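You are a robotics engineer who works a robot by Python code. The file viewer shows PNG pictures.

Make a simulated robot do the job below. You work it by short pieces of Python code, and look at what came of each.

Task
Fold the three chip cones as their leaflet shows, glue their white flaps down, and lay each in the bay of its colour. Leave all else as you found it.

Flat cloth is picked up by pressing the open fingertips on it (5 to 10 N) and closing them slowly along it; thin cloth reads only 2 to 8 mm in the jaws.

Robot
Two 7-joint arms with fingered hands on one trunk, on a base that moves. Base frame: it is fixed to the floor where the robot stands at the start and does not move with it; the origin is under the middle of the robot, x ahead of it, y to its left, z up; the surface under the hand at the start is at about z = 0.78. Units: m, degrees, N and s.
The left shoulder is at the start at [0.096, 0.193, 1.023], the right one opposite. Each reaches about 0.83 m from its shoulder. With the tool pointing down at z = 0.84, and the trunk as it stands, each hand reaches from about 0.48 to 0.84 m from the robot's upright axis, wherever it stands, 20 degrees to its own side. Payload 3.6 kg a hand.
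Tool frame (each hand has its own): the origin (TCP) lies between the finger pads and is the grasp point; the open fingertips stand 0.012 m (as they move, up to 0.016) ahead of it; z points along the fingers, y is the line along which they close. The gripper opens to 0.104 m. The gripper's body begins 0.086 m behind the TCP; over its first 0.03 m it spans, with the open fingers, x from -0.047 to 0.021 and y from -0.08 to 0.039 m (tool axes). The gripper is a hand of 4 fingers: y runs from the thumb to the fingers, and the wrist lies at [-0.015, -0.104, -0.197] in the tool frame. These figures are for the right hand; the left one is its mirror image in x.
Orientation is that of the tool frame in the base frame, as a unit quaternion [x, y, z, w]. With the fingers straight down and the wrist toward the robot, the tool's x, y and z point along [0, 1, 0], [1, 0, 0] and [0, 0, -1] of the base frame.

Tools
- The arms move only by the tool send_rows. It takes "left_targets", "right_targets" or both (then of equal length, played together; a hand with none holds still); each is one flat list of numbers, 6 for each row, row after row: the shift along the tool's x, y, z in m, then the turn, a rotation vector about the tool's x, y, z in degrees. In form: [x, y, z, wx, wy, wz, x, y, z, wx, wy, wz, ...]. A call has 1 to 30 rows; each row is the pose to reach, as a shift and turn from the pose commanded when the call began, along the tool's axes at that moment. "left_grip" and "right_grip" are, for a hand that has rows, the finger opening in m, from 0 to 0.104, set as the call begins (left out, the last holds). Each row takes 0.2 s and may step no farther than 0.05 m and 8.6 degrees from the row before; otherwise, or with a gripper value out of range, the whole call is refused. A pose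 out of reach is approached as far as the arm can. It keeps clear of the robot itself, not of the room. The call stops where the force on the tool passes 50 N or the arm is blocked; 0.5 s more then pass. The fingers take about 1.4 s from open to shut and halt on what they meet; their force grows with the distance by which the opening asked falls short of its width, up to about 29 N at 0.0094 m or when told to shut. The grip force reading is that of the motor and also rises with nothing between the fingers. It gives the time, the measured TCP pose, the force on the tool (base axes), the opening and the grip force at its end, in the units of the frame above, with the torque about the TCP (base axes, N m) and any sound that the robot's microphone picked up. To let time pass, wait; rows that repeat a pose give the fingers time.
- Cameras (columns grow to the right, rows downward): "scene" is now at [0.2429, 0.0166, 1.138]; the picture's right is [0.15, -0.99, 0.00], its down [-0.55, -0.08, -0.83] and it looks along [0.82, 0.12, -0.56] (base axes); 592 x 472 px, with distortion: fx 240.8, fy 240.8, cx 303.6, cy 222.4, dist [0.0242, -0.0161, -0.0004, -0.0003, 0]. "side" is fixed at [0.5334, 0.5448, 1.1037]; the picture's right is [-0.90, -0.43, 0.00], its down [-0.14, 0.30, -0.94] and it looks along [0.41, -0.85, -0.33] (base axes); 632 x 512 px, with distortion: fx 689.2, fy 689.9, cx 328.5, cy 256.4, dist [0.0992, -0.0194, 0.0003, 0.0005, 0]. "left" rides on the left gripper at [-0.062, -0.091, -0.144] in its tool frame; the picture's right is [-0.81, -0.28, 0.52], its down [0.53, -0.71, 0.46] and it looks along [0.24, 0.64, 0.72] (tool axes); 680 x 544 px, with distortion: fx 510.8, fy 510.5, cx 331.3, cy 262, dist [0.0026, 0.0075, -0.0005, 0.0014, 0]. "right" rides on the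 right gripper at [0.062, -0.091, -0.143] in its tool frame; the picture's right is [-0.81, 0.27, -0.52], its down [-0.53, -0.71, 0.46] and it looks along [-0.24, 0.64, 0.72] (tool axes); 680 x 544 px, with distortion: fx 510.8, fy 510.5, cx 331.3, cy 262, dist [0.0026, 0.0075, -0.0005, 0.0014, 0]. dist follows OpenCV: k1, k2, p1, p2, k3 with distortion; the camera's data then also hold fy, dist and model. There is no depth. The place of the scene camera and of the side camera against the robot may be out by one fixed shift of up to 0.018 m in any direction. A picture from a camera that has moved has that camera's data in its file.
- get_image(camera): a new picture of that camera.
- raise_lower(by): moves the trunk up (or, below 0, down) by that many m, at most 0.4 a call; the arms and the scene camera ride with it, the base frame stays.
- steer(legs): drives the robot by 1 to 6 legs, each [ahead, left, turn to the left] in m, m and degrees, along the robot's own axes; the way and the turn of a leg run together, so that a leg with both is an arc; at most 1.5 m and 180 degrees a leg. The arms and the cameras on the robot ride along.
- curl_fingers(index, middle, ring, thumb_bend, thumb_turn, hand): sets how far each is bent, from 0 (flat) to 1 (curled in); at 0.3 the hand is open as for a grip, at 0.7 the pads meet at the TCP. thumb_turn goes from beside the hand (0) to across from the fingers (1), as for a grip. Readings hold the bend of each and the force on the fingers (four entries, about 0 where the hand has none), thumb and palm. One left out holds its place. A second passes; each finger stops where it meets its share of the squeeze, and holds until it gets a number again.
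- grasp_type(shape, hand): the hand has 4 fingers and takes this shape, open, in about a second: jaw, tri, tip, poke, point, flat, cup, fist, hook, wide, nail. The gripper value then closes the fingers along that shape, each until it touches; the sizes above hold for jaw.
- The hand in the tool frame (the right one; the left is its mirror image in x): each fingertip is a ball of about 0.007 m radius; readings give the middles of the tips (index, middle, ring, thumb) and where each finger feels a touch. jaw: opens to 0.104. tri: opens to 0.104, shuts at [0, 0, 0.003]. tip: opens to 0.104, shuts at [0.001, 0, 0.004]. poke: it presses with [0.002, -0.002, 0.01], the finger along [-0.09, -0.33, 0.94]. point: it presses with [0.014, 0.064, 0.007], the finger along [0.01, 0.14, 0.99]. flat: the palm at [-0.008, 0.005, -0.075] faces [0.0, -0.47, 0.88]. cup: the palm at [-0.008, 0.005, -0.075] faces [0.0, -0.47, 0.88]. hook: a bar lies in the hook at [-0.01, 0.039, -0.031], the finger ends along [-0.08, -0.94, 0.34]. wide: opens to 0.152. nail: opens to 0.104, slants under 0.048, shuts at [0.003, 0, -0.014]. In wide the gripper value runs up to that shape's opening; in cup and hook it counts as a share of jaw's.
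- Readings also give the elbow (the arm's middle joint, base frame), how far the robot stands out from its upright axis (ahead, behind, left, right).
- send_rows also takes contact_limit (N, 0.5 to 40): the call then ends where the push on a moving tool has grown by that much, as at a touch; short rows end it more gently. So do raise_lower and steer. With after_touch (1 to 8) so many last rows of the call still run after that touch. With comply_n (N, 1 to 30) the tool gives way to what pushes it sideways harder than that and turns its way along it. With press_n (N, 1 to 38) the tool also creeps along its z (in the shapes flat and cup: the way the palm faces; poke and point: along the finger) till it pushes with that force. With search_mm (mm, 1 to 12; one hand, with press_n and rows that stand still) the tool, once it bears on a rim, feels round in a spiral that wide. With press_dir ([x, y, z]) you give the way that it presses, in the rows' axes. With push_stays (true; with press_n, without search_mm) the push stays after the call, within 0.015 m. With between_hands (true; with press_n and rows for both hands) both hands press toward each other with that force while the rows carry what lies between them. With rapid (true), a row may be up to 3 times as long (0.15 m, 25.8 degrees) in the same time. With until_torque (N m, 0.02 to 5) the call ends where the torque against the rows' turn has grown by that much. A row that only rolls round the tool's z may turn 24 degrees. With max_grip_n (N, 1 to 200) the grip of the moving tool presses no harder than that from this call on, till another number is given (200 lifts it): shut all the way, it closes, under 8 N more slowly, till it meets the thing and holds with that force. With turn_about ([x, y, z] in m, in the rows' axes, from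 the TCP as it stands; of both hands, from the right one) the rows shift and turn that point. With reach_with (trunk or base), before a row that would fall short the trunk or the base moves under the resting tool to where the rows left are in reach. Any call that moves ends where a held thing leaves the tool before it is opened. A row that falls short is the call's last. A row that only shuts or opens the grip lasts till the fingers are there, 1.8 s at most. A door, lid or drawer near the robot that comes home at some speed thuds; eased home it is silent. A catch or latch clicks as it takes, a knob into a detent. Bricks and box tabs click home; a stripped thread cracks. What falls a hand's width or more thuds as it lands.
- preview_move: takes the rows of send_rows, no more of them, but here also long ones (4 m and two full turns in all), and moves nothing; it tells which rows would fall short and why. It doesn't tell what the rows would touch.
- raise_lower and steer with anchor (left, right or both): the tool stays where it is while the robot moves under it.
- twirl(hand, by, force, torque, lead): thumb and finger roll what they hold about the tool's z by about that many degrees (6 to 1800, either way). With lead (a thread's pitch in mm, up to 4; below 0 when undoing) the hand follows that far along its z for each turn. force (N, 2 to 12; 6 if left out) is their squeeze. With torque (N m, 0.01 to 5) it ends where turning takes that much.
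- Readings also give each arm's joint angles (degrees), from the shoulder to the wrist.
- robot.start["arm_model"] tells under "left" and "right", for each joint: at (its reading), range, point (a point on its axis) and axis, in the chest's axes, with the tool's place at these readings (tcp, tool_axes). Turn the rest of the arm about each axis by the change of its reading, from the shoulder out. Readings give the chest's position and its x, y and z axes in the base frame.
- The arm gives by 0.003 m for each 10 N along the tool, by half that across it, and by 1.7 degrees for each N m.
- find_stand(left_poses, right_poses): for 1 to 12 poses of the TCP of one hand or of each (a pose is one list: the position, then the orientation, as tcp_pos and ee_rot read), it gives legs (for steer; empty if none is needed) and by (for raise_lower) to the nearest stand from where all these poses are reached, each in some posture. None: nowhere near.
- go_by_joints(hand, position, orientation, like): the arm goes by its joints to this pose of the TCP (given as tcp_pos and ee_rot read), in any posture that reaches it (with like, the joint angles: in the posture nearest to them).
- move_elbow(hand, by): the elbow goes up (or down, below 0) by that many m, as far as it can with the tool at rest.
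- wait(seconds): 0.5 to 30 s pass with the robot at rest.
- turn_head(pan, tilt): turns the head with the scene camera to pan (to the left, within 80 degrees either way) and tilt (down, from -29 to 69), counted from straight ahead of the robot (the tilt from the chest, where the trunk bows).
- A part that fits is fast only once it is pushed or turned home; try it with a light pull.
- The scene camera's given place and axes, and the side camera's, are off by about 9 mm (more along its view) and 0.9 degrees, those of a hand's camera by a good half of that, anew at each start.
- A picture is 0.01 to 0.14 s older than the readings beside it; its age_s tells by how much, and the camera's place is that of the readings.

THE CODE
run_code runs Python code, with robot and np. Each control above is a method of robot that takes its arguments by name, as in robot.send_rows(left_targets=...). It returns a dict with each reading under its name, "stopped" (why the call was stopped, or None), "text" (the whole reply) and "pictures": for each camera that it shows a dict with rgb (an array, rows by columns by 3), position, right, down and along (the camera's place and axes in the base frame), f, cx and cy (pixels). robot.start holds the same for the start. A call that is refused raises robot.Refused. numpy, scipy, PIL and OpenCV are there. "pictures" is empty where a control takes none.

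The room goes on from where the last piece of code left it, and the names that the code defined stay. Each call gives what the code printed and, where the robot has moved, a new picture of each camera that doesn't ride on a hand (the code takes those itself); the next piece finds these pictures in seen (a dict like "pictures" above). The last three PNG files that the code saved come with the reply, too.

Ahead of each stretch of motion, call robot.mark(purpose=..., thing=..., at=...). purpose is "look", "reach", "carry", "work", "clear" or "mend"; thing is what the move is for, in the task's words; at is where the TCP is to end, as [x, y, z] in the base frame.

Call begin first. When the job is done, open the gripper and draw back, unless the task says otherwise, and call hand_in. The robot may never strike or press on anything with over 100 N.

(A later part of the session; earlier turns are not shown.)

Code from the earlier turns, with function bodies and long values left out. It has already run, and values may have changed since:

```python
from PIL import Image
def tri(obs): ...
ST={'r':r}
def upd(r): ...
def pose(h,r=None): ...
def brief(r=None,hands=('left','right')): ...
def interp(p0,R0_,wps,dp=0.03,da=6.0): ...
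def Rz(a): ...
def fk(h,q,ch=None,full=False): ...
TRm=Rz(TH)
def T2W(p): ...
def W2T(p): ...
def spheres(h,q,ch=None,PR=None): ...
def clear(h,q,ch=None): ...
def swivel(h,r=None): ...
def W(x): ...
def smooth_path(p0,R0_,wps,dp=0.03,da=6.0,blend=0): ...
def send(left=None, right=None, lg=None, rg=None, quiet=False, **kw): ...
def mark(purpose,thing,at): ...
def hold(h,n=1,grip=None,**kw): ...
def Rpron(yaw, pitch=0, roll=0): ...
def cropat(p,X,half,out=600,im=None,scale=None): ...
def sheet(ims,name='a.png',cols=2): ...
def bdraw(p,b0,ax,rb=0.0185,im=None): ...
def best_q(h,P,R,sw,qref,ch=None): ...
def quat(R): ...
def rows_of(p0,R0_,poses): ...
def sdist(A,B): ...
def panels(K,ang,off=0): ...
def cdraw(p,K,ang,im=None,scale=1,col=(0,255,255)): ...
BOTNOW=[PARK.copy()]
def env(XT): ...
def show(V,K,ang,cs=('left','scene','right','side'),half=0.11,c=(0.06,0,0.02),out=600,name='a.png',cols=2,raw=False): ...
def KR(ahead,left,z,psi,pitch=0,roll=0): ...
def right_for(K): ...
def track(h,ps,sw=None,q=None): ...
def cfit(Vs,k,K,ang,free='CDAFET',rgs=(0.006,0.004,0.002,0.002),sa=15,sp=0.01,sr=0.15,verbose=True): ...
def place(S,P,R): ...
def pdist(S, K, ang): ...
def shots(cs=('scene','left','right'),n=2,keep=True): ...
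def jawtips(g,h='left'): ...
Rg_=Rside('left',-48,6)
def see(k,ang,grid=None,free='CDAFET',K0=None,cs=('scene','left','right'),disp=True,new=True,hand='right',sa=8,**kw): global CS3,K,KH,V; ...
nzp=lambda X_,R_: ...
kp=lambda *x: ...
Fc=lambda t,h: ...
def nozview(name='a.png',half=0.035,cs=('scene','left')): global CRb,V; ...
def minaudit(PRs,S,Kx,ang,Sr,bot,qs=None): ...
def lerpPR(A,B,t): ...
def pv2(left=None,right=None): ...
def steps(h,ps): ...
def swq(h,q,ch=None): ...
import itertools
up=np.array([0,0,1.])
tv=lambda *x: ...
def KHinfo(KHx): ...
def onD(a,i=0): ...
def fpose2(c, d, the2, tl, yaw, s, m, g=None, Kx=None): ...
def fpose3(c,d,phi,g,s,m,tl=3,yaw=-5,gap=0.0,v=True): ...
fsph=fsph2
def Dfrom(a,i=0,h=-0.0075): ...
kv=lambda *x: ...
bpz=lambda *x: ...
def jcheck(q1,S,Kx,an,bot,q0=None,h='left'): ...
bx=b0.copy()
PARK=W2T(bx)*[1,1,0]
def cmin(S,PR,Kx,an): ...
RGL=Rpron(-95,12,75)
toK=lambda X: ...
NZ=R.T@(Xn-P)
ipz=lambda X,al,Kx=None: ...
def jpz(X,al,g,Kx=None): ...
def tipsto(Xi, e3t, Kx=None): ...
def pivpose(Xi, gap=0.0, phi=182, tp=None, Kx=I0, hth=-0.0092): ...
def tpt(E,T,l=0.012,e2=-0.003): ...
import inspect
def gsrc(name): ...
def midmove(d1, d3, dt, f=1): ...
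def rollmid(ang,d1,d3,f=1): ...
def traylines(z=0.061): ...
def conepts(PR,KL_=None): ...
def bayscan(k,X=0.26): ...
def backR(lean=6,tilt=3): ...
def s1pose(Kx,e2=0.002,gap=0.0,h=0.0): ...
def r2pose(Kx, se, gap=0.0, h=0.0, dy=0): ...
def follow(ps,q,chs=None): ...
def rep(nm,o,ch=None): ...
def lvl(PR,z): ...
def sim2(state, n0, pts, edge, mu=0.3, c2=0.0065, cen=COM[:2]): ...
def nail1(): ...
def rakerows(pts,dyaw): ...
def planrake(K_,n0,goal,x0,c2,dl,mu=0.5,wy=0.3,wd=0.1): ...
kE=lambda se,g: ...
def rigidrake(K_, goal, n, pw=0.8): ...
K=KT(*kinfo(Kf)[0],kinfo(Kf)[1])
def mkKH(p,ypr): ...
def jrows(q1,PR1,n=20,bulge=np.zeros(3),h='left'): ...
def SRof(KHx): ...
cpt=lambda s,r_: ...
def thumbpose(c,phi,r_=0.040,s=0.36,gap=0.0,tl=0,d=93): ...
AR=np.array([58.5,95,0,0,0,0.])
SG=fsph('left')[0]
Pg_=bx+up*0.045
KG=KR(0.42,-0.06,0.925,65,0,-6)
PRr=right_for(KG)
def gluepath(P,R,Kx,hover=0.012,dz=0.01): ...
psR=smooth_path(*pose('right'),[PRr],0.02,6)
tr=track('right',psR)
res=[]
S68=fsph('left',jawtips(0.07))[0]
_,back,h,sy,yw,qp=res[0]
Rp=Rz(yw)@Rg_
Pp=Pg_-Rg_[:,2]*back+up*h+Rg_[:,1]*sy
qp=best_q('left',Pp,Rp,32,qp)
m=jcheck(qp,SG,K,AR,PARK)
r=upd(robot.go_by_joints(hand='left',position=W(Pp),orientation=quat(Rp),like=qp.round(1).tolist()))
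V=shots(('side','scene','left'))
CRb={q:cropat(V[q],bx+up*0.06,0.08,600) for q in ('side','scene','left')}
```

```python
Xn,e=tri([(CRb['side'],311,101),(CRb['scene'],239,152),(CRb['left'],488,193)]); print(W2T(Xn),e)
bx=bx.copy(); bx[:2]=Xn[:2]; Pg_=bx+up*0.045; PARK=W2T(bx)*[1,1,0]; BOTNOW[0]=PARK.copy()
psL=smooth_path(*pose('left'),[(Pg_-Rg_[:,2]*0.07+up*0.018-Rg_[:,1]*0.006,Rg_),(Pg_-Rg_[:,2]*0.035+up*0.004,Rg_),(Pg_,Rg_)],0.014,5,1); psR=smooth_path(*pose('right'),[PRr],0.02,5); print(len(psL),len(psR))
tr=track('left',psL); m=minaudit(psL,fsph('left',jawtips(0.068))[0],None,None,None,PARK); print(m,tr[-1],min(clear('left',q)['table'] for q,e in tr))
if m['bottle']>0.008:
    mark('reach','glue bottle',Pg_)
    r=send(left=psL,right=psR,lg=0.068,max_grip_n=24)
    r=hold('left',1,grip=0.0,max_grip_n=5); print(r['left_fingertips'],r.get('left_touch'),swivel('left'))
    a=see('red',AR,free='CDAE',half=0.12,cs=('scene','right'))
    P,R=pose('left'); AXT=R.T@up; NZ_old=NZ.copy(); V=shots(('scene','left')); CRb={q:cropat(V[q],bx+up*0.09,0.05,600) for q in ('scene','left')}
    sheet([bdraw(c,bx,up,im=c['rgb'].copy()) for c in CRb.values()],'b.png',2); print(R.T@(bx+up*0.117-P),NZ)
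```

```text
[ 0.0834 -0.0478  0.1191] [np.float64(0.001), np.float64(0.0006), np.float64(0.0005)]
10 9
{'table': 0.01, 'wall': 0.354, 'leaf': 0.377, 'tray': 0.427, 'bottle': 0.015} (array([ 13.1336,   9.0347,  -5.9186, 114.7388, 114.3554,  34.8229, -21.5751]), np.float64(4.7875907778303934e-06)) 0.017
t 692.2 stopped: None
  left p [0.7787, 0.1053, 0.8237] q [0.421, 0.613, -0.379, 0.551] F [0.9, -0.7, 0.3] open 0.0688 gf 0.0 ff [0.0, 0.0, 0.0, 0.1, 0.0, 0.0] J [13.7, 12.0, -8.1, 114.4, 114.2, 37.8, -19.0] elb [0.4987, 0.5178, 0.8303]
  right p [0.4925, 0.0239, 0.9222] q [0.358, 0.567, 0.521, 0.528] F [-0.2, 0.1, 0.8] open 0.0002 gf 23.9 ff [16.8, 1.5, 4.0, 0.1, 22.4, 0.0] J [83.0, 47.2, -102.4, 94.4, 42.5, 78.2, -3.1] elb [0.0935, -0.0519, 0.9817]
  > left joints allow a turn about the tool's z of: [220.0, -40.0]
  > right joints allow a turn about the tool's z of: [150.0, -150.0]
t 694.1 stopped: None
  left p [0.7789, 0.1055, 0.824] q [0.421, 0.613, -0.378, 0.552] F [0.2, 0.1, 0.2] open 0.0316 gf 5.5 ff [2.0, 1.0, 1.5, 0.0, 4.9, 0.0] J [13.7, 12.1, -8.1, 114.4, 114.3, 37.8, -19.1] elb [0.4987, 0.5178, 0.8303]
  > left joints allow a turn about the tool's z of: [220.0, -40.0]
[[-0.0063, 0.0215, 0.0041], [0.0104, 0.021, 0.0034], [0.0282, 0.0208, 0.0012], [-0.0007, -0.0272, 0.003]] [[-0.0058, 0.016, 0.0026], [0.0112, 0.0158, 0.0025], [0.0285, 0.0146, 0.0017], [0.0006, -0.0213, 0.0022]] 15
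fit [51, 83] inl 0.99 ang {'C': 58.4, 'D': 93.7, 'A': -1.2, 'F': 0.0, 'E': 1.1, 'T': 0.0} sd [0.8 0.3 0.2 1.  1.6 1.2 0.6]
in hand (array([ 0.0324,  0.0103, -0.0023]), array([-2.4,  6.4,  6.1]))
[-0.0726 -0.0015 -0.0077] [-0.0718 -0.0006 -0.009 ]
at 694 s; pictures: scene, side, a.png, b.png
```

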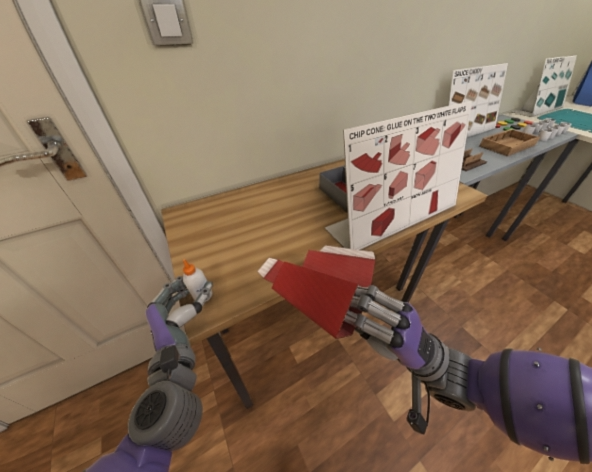

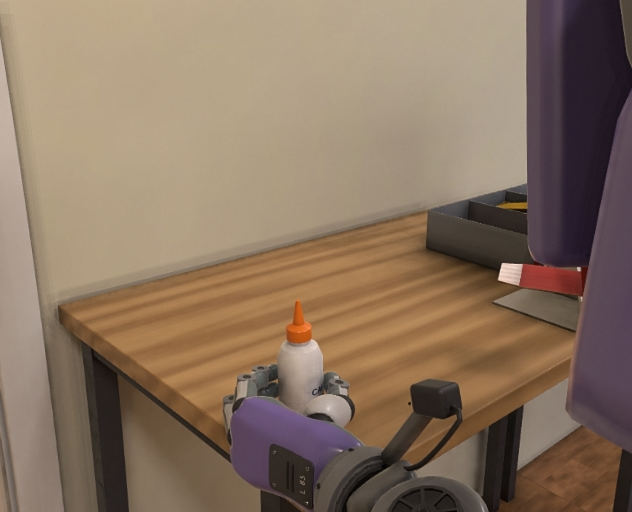

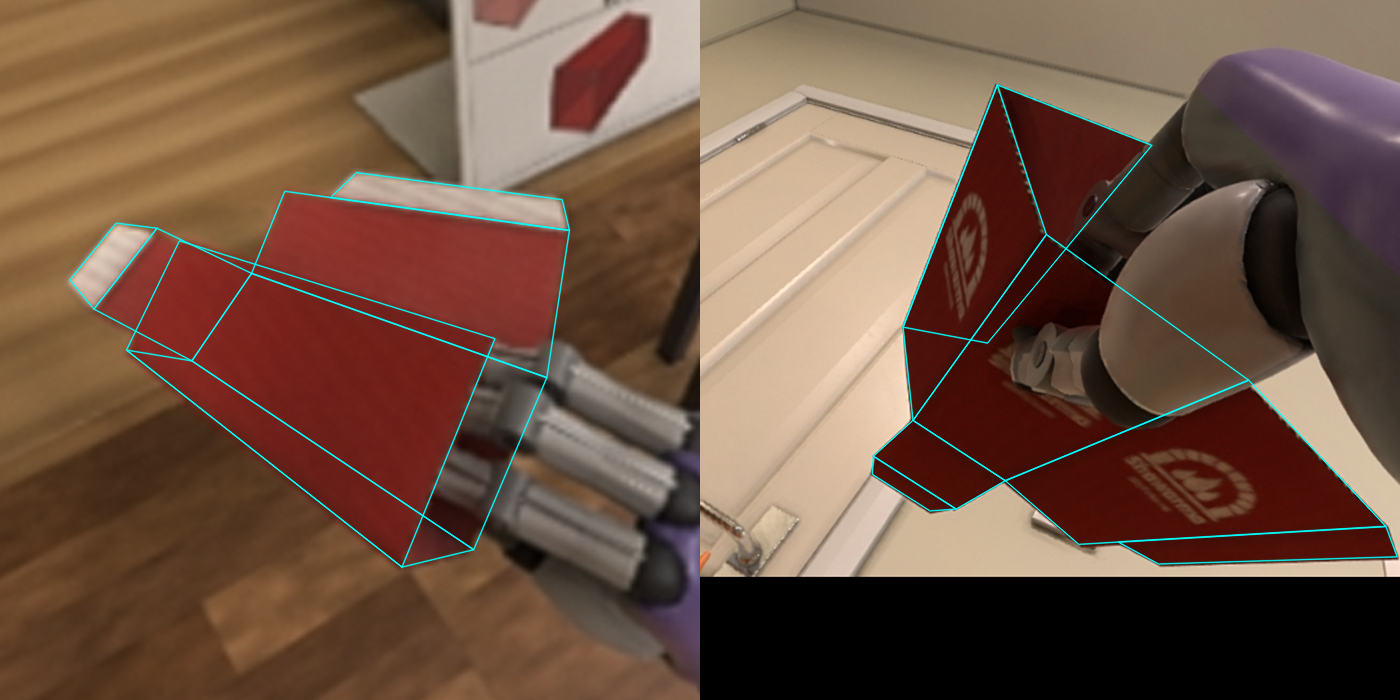

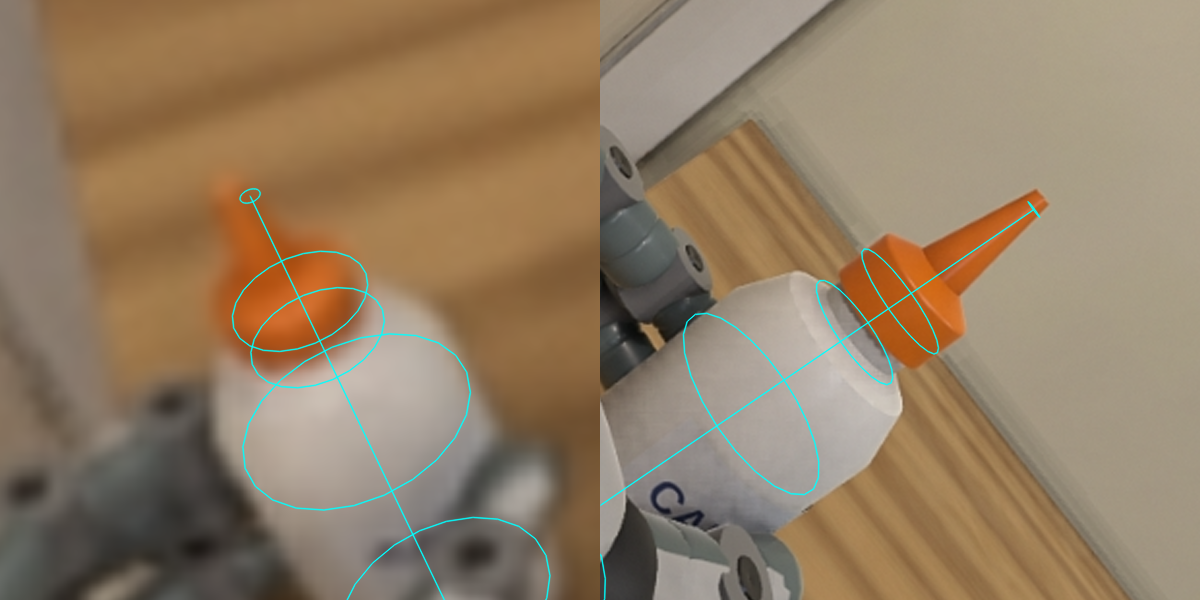

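```python
Xn,e=tri([(CRb['scene'],229,181),(CRb['left'],442,196)]); P,R=pose('left'); NZ=R.T@(Xn-P); print(NZ,e); Ppk=P.copy()+up*0.0003; PARK=W2T(bx)*[1,1,0]; BOTNOW[0]=None
Sh=fsph('left')[0]; SB=np.r_[Sh,[[*(NZ-AXT*d),rr] for d,rr in ((0.003,0.003),(0.012,0.004),(0.03,0.012),(0.045,0.019),(0.06,0.019),(0.08,0.019),(0.1,0.019))]]
Sr=np.vstack([place(fsph('right')[0],*pose('right')),spheres('right',np.array(ST['r']['right_joint angles']))]); a[2]=0; a[4]=0
ps=gluepath(P,R,K); tr=track('left',ps); cl=[cmin(SB,x,K,a) for x in ps[10:]]
print(len(ps),cl,minaudit(ps[2:],SB,None,None,Sr,None,[q for q,e in tr[2:]]),[q.round().astype(int).tolist() for q,e in tr[::5]],tr[-1][0].round(),max(e for q,e in tr))
print('arm to card',min(min(v.min() for v in pdist(spheres('left',q)[:11],K,a).values()) for q,e in tr))
ofs=kv(-0.31,-0.95,0)*0.0018
wF=[nzp(Fc(0.08,-0.003)+ofs,RGL),nzp(Fc(0.92,-0.004)+ofs,RGL),nzp(Fc(1.0,0.008)+ofs,RGL),nzp(kp(0.15,-0.035,0.012),RGL),nzp(kp(0.168,-0.0105,-0.002),RGL),nzp(kp(0.168,0.012,-0.002),RGL)]
for PR in wF: print(cmin(SB[:-7],PR,K,a),{k:round(float(v.min()),3) for k,v in pdist(place(SB[-7:],*PR),K,a).items() if k in 'CD'},round(float(sdist(place(SB,*PR),Sr)),3))
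t=robot.preview_move(left_targets=rows_of(*pose('left'),ps+wF[:2]+wF[-1:]))['text']; print(t[:200])
```

```text
[-0.074   0.0006 -0.0077] [np.float64(0.0008), np.float64(0.0008)]
26 [('T', 34, 0.05), ('T', 33, 0.052), ('T', 33, 0.056), ('T', 33, 0.063), ('D', 33, 0.068), ('D', 33, 0.067), ('D', 32, 0.065), ('D', 41, 0.057), ('D', 41, 0.051), ('T', 41, 0.043), ('T', 41, 0.033), ('T', 41, 0.03), ('T', 41, 0.03), ('T', 41, 0.026), ('T', 41, 0.021), ('F', 51, 0.012)] {'table': 0.066, 'wall': 0.372, 'leaf': 0.157, 'tray': 0.306, 'right': 0.073} [[14, 13, -8, 119, 120, 40, -25], [16, 26, -13, 127, 115, 34, -38], [27, 34, -16, 124, 86, 17, -28], [57, 52, -41, 117, 56, 19, -5], [95, 48, -75, 102, 22, 30, 12], [111, 34, -91, 87, -1, 43, 10]] [111.  34. -91.  87.  -1.  43.  10.] 0.00017612950470939477
arm to card 0.07578705082036385
('T', 41, 0.011) {'C': 0.133, 'D': 0.124} 0.066
('D', 45, 0.037) {'C': 0.102, 'D': 0.095} 0.081
('D', 45, 0.045) {'C': 0.1, 'D': 0.09} 0.084
('D', 4, 0.041) {'C': 0.066, 'D': 0.053} 0.109
('D', 5, 0.032) {'C': 0.06, 'D': 0.046} 0.116
('D', 7, 0.024) {'C': 0.05, 'D': 0.035} 0.114
every row is in reach
left fingertips at the last pose, as now bent (base frame): [[0.613, 0.023, 0.989], [0.615, 0.018, 1.006], [0.619, 0.015, 1.022], [0.657, 0.004, 0.982]]
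at 694 s; pictures: scene, side
```

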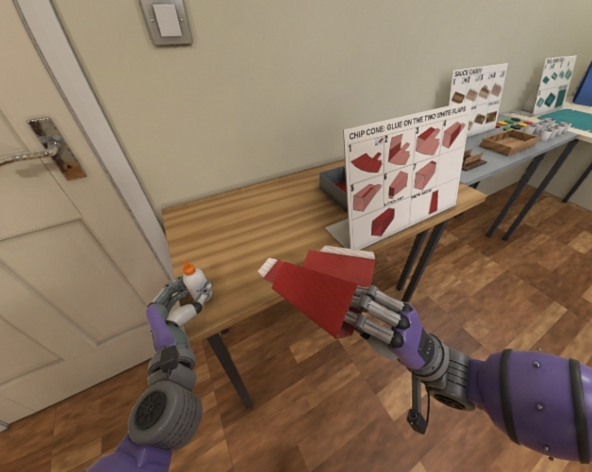

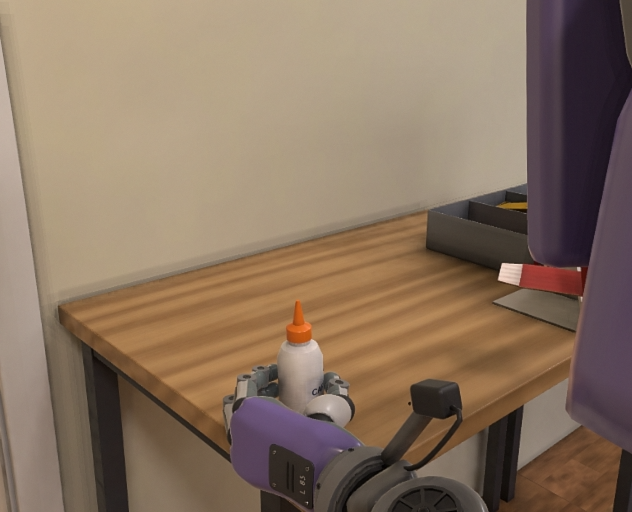

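```python
mark('carry','glue bottle',ps[-1][0])
r=send(left=ps); print(r['left_fingertips'])
a=see('red',a,free='CDAF',disp=False,sa=3)
P,R=pose('left'); tipw=P+R@NZ; print('nozzle in K',toK(tipw))
CRb={q:cropat(V[q],tipw+up*0.005,0.04,700) for q in ('scene','left')}
sheet([bdraw(c,tipw-R@AXT*0.118,R@AXT,im=cdraw(c,K,a)) for c in CRb.values()],'a.png',2)
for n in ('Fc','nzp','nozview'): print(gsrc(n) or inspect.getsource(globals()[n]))
```

```text
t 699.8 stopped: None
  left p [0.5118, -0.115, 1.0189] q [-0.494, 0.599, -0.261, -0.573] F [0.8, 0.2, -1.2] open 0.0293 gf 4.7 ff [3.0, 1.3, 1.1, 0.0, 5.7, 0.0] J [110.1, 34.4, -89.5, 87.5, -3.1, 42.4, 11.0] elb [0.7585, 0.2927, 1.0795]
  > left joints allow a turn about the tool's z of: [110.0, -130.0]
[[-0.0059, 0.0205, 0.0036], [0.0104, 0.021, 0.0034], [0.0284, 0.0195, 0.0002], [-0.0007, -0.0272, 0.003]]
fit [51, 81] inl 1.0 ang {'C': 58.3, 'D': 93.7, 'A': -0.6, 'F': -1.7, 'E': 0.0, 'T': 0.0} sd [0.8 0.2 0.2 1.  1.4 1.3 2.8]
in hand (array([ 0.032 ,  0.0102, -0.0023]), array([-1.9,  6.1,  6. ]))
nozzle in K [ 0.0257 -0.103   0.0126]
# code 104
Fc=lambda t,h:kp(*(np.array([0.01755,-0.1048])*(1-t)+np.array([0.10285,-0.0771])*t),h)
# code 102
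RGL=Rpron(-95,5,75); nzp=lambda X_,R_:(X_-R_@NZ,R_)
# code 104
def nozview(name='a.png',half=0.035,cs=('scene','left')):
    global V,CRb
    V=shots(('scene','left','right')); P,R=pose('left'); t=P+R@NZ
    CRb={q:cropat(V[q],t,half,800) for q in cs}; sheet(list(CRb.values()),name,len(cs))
at 700 s; pictures: scene, side, a.png
```

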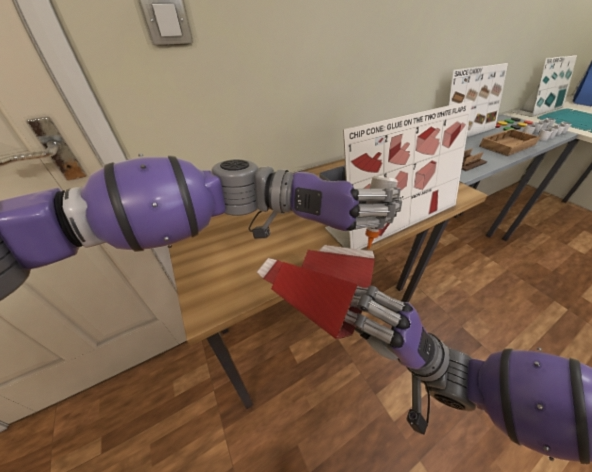

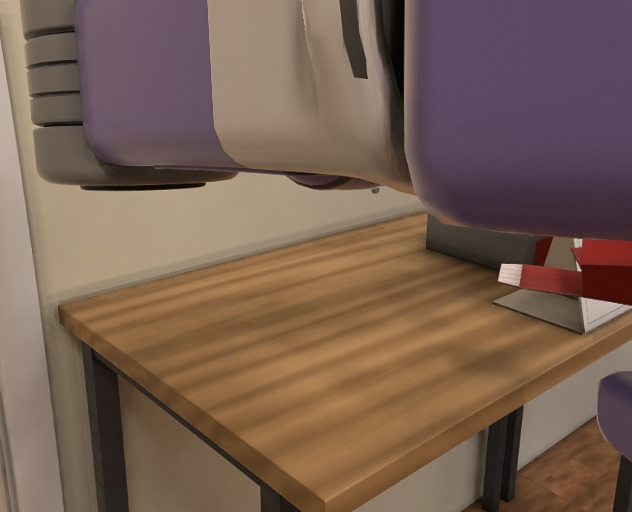

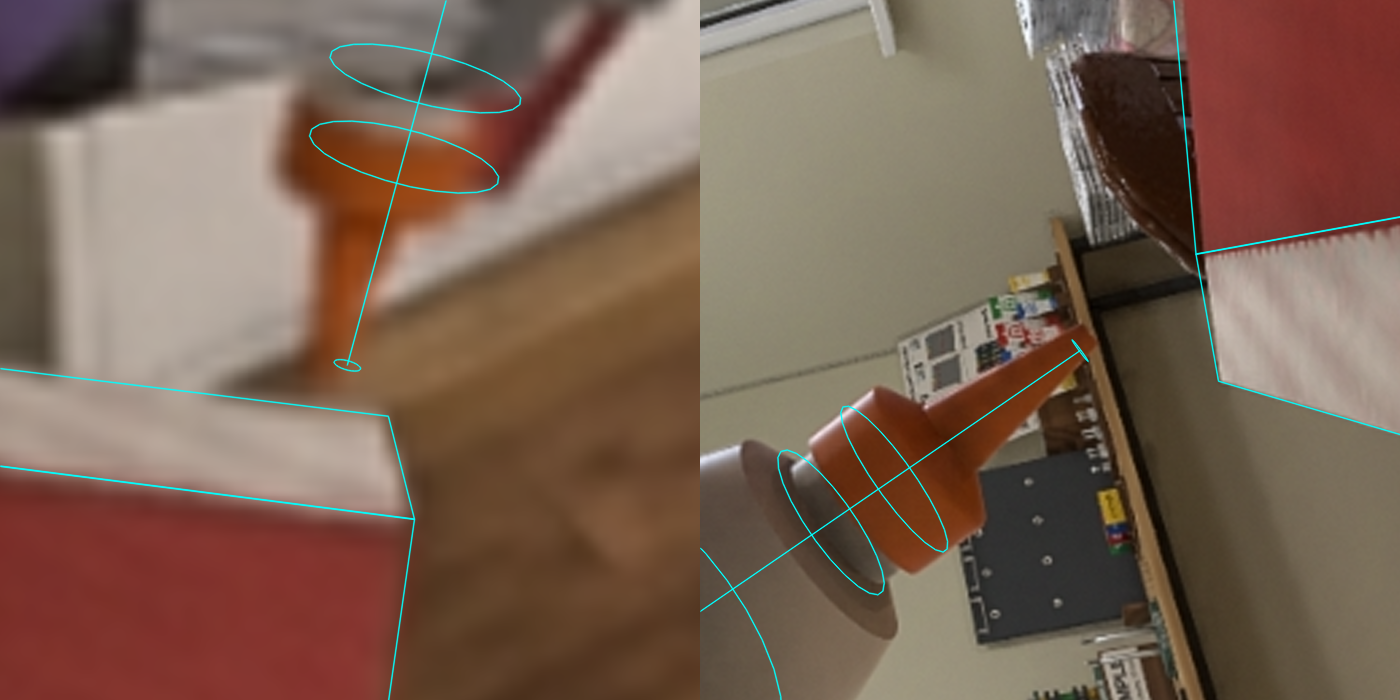

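```python
Kb,ab=cfit([V['scene'],V['left']],'red',K,a,free='CDAFE',sa=3,rgs=(0.004,0.002,0.002)); K0_=K; K=Kb; a=ab; Pn=panels(K,a); print(toK(Pn['F']),toK(Pn['T']))
for nm,s_,l_ in (('nozzle',(323,386),(390,335)),('outer',(384,424),(522,380)),('crease',(406,528),(506,257))):
    X_,e=tri([(CRb['scene'],*s_),(CRb['left'],*l_)]); print(nm,toK(X_),np.round(e,4))
    if nm=='nozzle': Xn=X_
P,R=pose('left'); print(R.T@(Xn-P),NZ)
show(V,Kb,ab,cs=('scene','left'),half=0.08,c=(0.08,-0.06,0),cols=2,out=700)
```

```text
fit [52, 38] inl 1.0 ang {'C': 57.9, 'D': 93.5, 'A': 0.0, 'F': -0.1, 'E': -0.9, 'T': 0.0} sd [1.4 0.4 0.3 1.9 2.1 1.7 2.6 1.5]
[[ 0.0213 -0.1115  0.    ]
 [ 0.1012 -0.0855  0.    ]
 [ 0.1045 -0.0687  0.    ]
 [ 0.0138 -0.0981  0.    ]] [[ 0.1591 -0.0212 -0.0007]
 [ 0.1753 -0.0153 -0.0009]
 [ 0.1753  0.0153 -0.0009]
 [ 0.1591  0.0212 -0.0007]]
nozzle [ 0.0273 -0.1013  0.0139] [0.0004 0.0004]
outer [ 0.0212 -0.111  -0.001 ] [0.0004 0.0004]
crease [ 0.0141 -0.0981 -0.0011] [0.0005 0.0005]
[-0.0742  0.0001 -0.01  ] [-0.074   0.0006 -0.0077]
at 700 s; pictures: a.png
```

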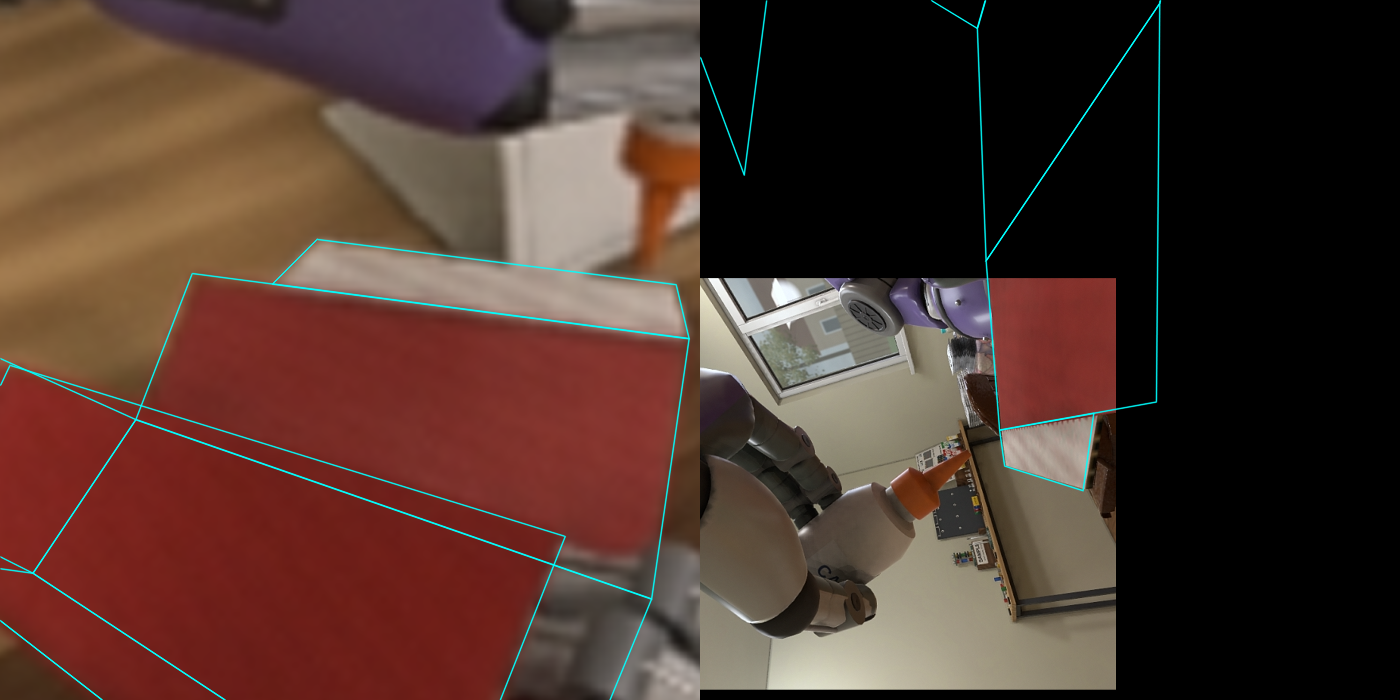

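```python
NZ=R.T@(Xn-P); ofs=kv(-0.31,-0.95,0)*0.0015
w0=nzp(Fc(0.08,-0.001)+ofs*0.4,RGL); w0b=nzp(Fc(0.085,-0.003)+ofs,RGL); w1=nzp(Fc(0.36,-0.0035)+ofs,RGL)
mark('work','long white flap',w1[0])
r=send(left=interp(P,R,[w0],0.006,3),quiet=True)
r=send(left=[lerpPR(w0,w0b,0.5),w0b]+interp(*w0b,[w1],0.004,3),max_grip_n=20); print(r['left_fingertips'],r['right_wrist_force']); T_GLUE=r['time_s']
nozview(half=0.04)
```

```text
t 703.0 stopped: None
  left p [0.532, -0.1083, 1.0019] q [-0.493, 0.601, -0.258, -0.574] F [0.5, -0.2, 0.1] open 0.0281 gf 19.8 ff [10.6, 5.6, 2.3, 0.0, 18.9, 0.0] J [109.1, 35.6, -90.6, 84.7, -1.9, 46.6, 8.5] elb [0.7618, 0.3022, 1.0743]
  > left joints allow a turn about the tool's z of: [110.0, -130.0]
[[-0.0059, 0.0205, 0.0036], [0.0111, 0.0195, 0.004], [0.0281, 0.0199, -0.0002], [-0.0006, -0.0263, 0.003]] [0.0, 0.0, -0.4]
at 703 s; pictures: scene, side, a.png
```

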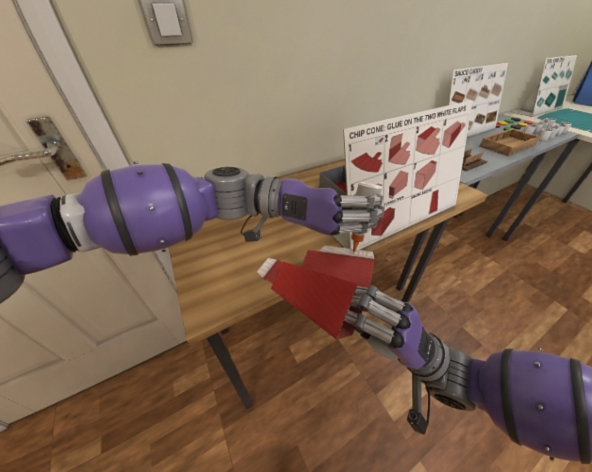

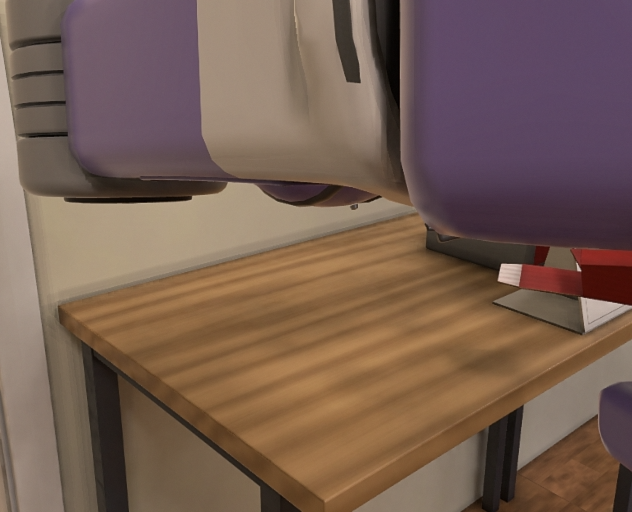

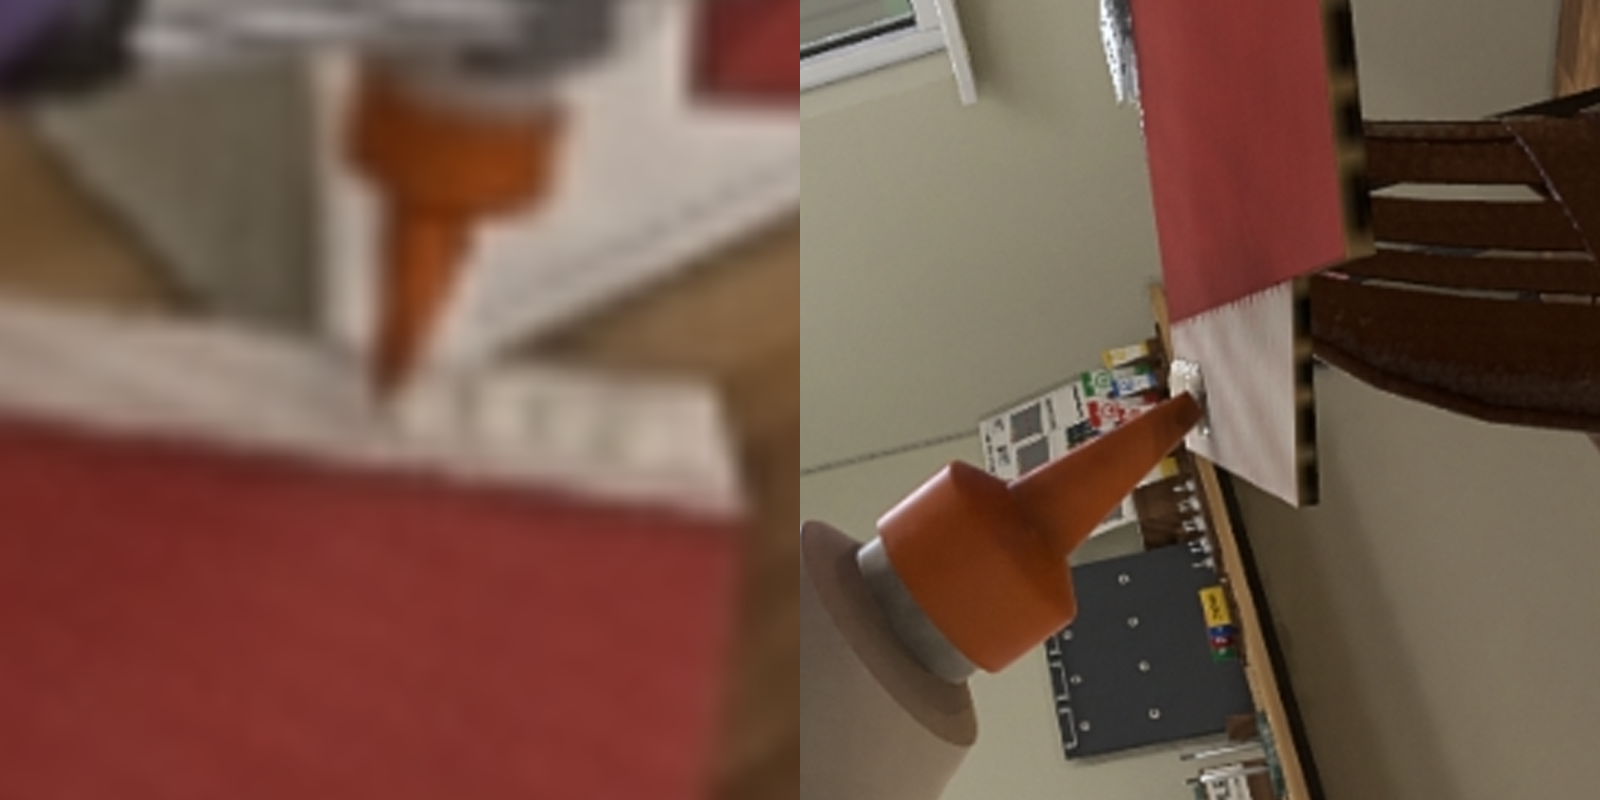

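```python
ofs=kv(-0.31,-0.95,0)*0.001
w=[nzp(Fc(0.92,-0.004)+ofs,RGL)]
mark('work','long white flap',w[-1][0])
r=send(left=interp(*pose('left'),w,0.004,3))
nozview('a.png',half=0.06)
w=[nzp(Fc(1.0,0.008)+ofs,RGL),nzp(kp(0.15,-0.035,0.012),RGL),nzp(kp(0.168,-0.012,0.003),RGL)]
mark('work','small white flap',w[-1][0])
r=send(left=smooth_path(*pose('left'),w,0.02,5,1),max_grip_n=8)
nozview('b.png',half=0.035)
Image.fromarray(cropat(V['scene'],kp(0.09,-0.05,0),0.1,1000)['rgb']).save('c.png')
```

```text
t 705.9 stopped: None
  left p [0.5758, -0.0867, 0.9996] q [-0.493, 0.601, -0.258, -0.574] F [-0.3, 0.0, -0.9] open 0.0277 gf 19.8 ff [11.2, 5.6, 1.8, 0.1, 19.0, 0.0] J [108.5, 40.5, -89.9, 82.9, -2.5, 53.4, 8.5] elb [0.7727, 0.3283, 1.0758]
  > left joints allow a turn about the tool's z of: [160.0, -100.0]
t 707.8 stopped: None
  left p [0.6357, -0.0042, 0.9971] q [-0.492, 0.599, -0.265, -0.574] F [0.4, 0.1, -0.3] open 0.0292 gf 7.6 ff [5.5, 2.6, 1.3, 0.0, 9.7, 0.1] J [107.6, 55.8, -90.3, 90.1, -2.1, 60.8, 6.3] elb [0.792, 0.4067, 1.0839]
  > left joints allow a turn about the tool's z of: [160.0, -160.0]
at 708 s; pictures: scene, side, a.png, b.png, c.png
```

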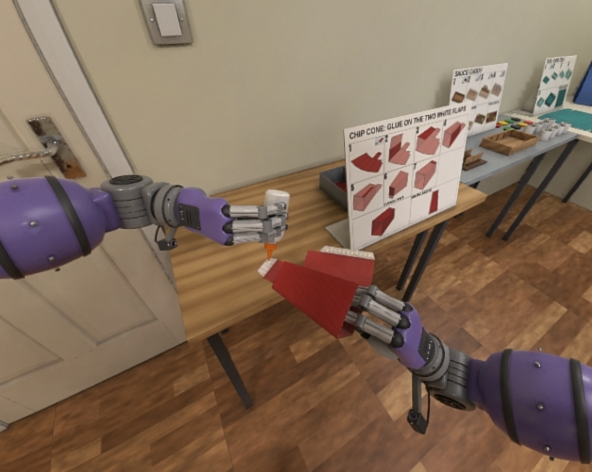

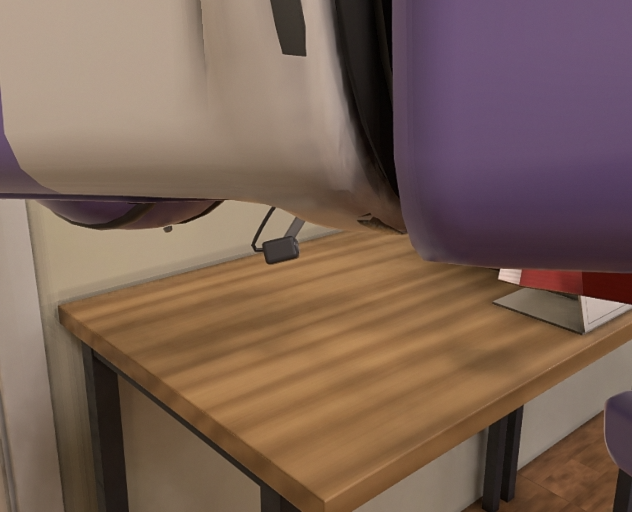

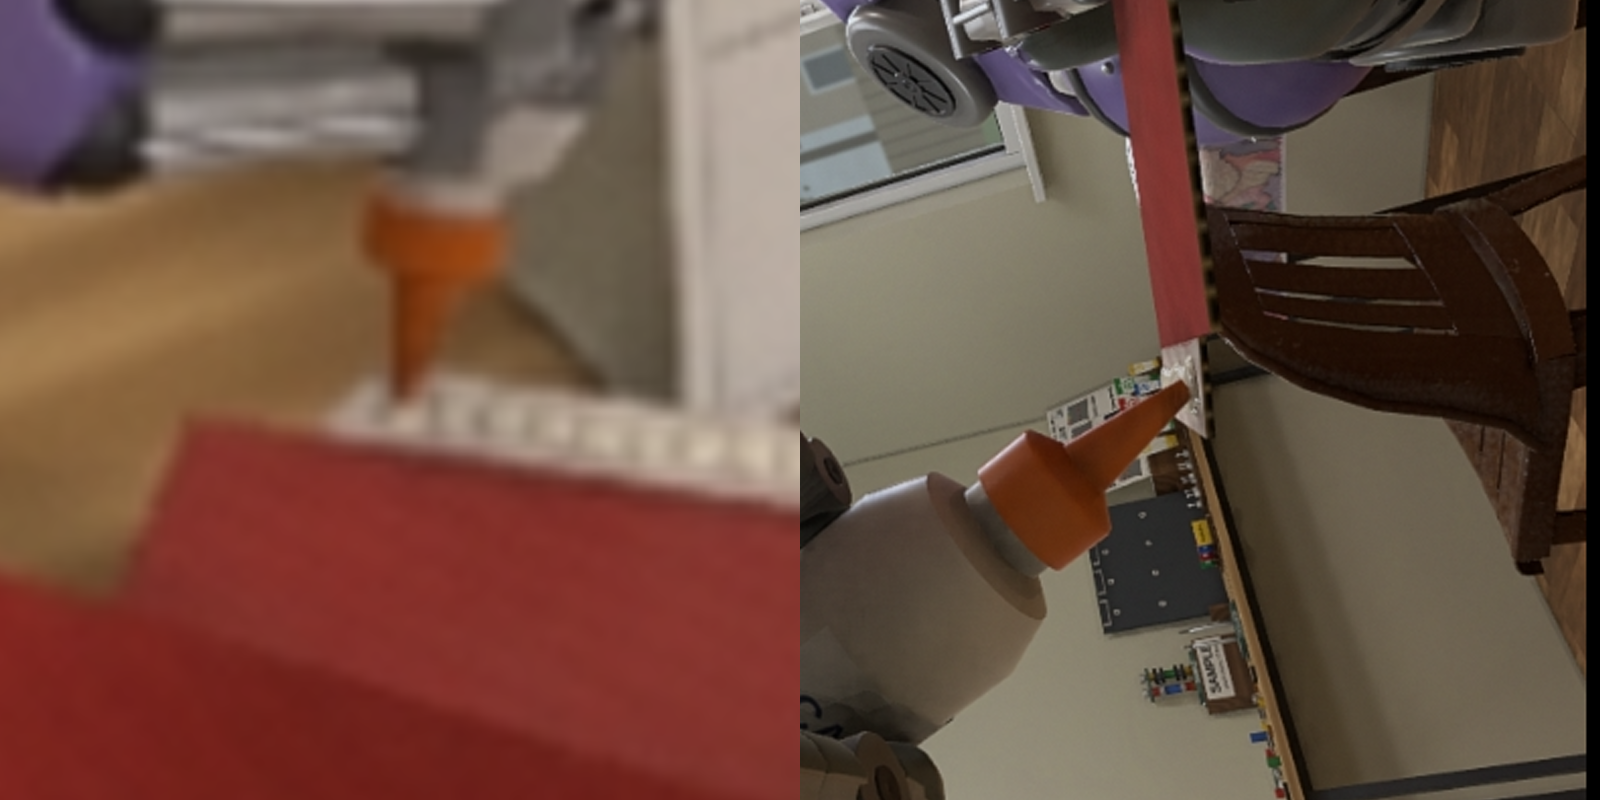

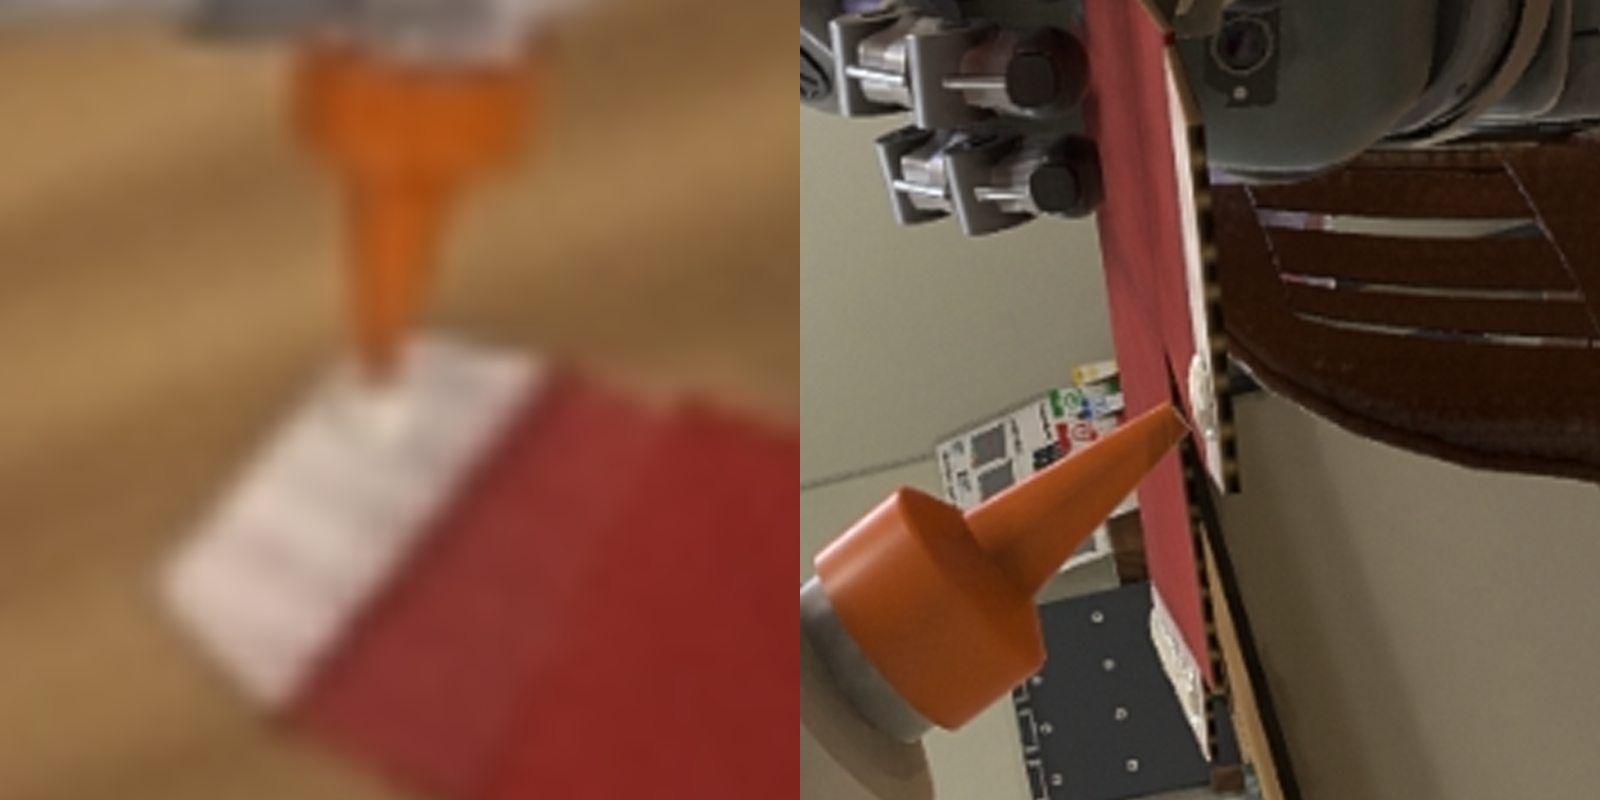

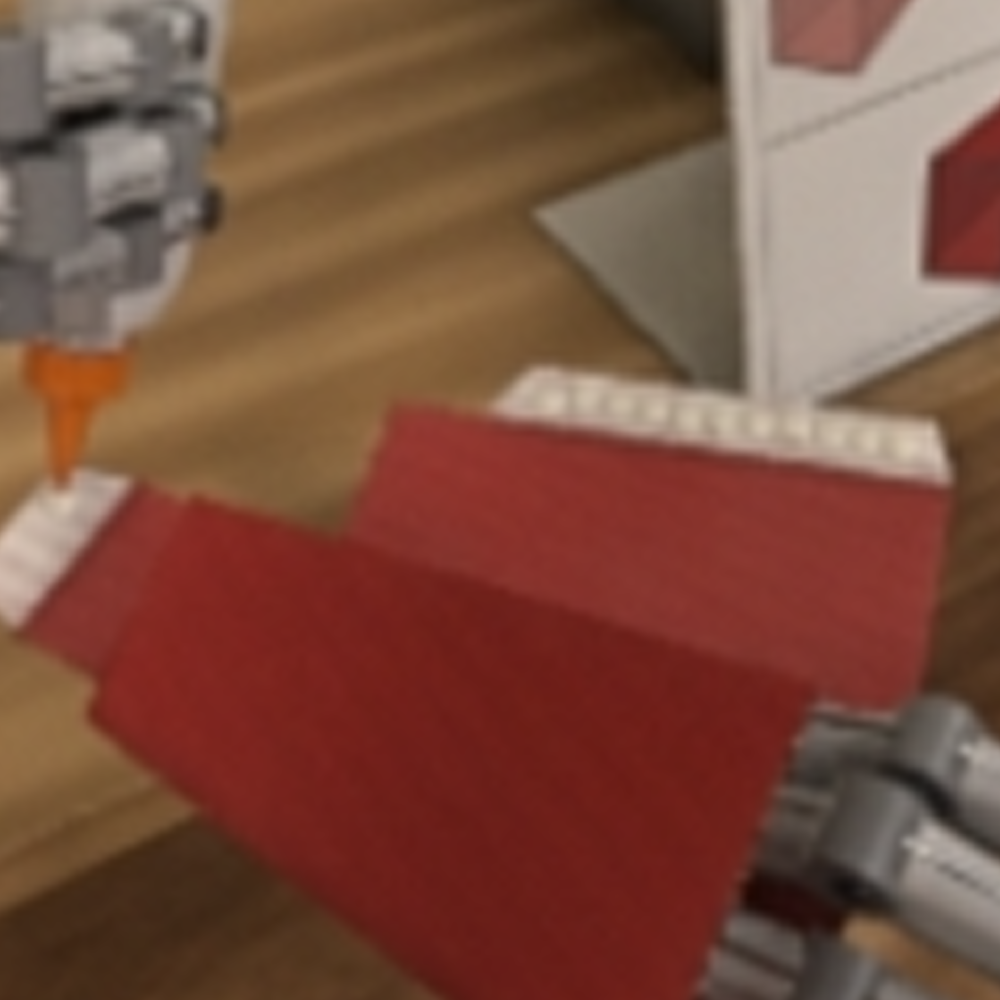

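```python
w=[nzp(kp(0.1672,-0.0095,-0.001),RGL),nzp(kp(0.1670,0.012,-0.0015),RGL)]
mark('work','small white flap',w[-1][0])
r=send(left=interp(*pose('left'),w,0.004,3),max_grip_n=20)
nozview('a.png',half=0.035)
```

```text
t 709.6 stopped: None
  left p [0.6337, 0.0143, 0.9905] q [-0.496, 0.598, -0.261, -0.572] F [-0.1, 0.1, -0.6] open 0.0262 gf 19.6 ff [12.3, 6.2, 2.4, 0.0, 21.2, 0.1] J [106.3, 59.1, -90.2, 94.0, -2.2, 60.2, 5.7] elb [0.7904, 0.4265, 1.0823]
  > left joints allow a turn about the tool's z of: [160.0, -160.0]
at 710 s; pictures: scene, side, a.png
```

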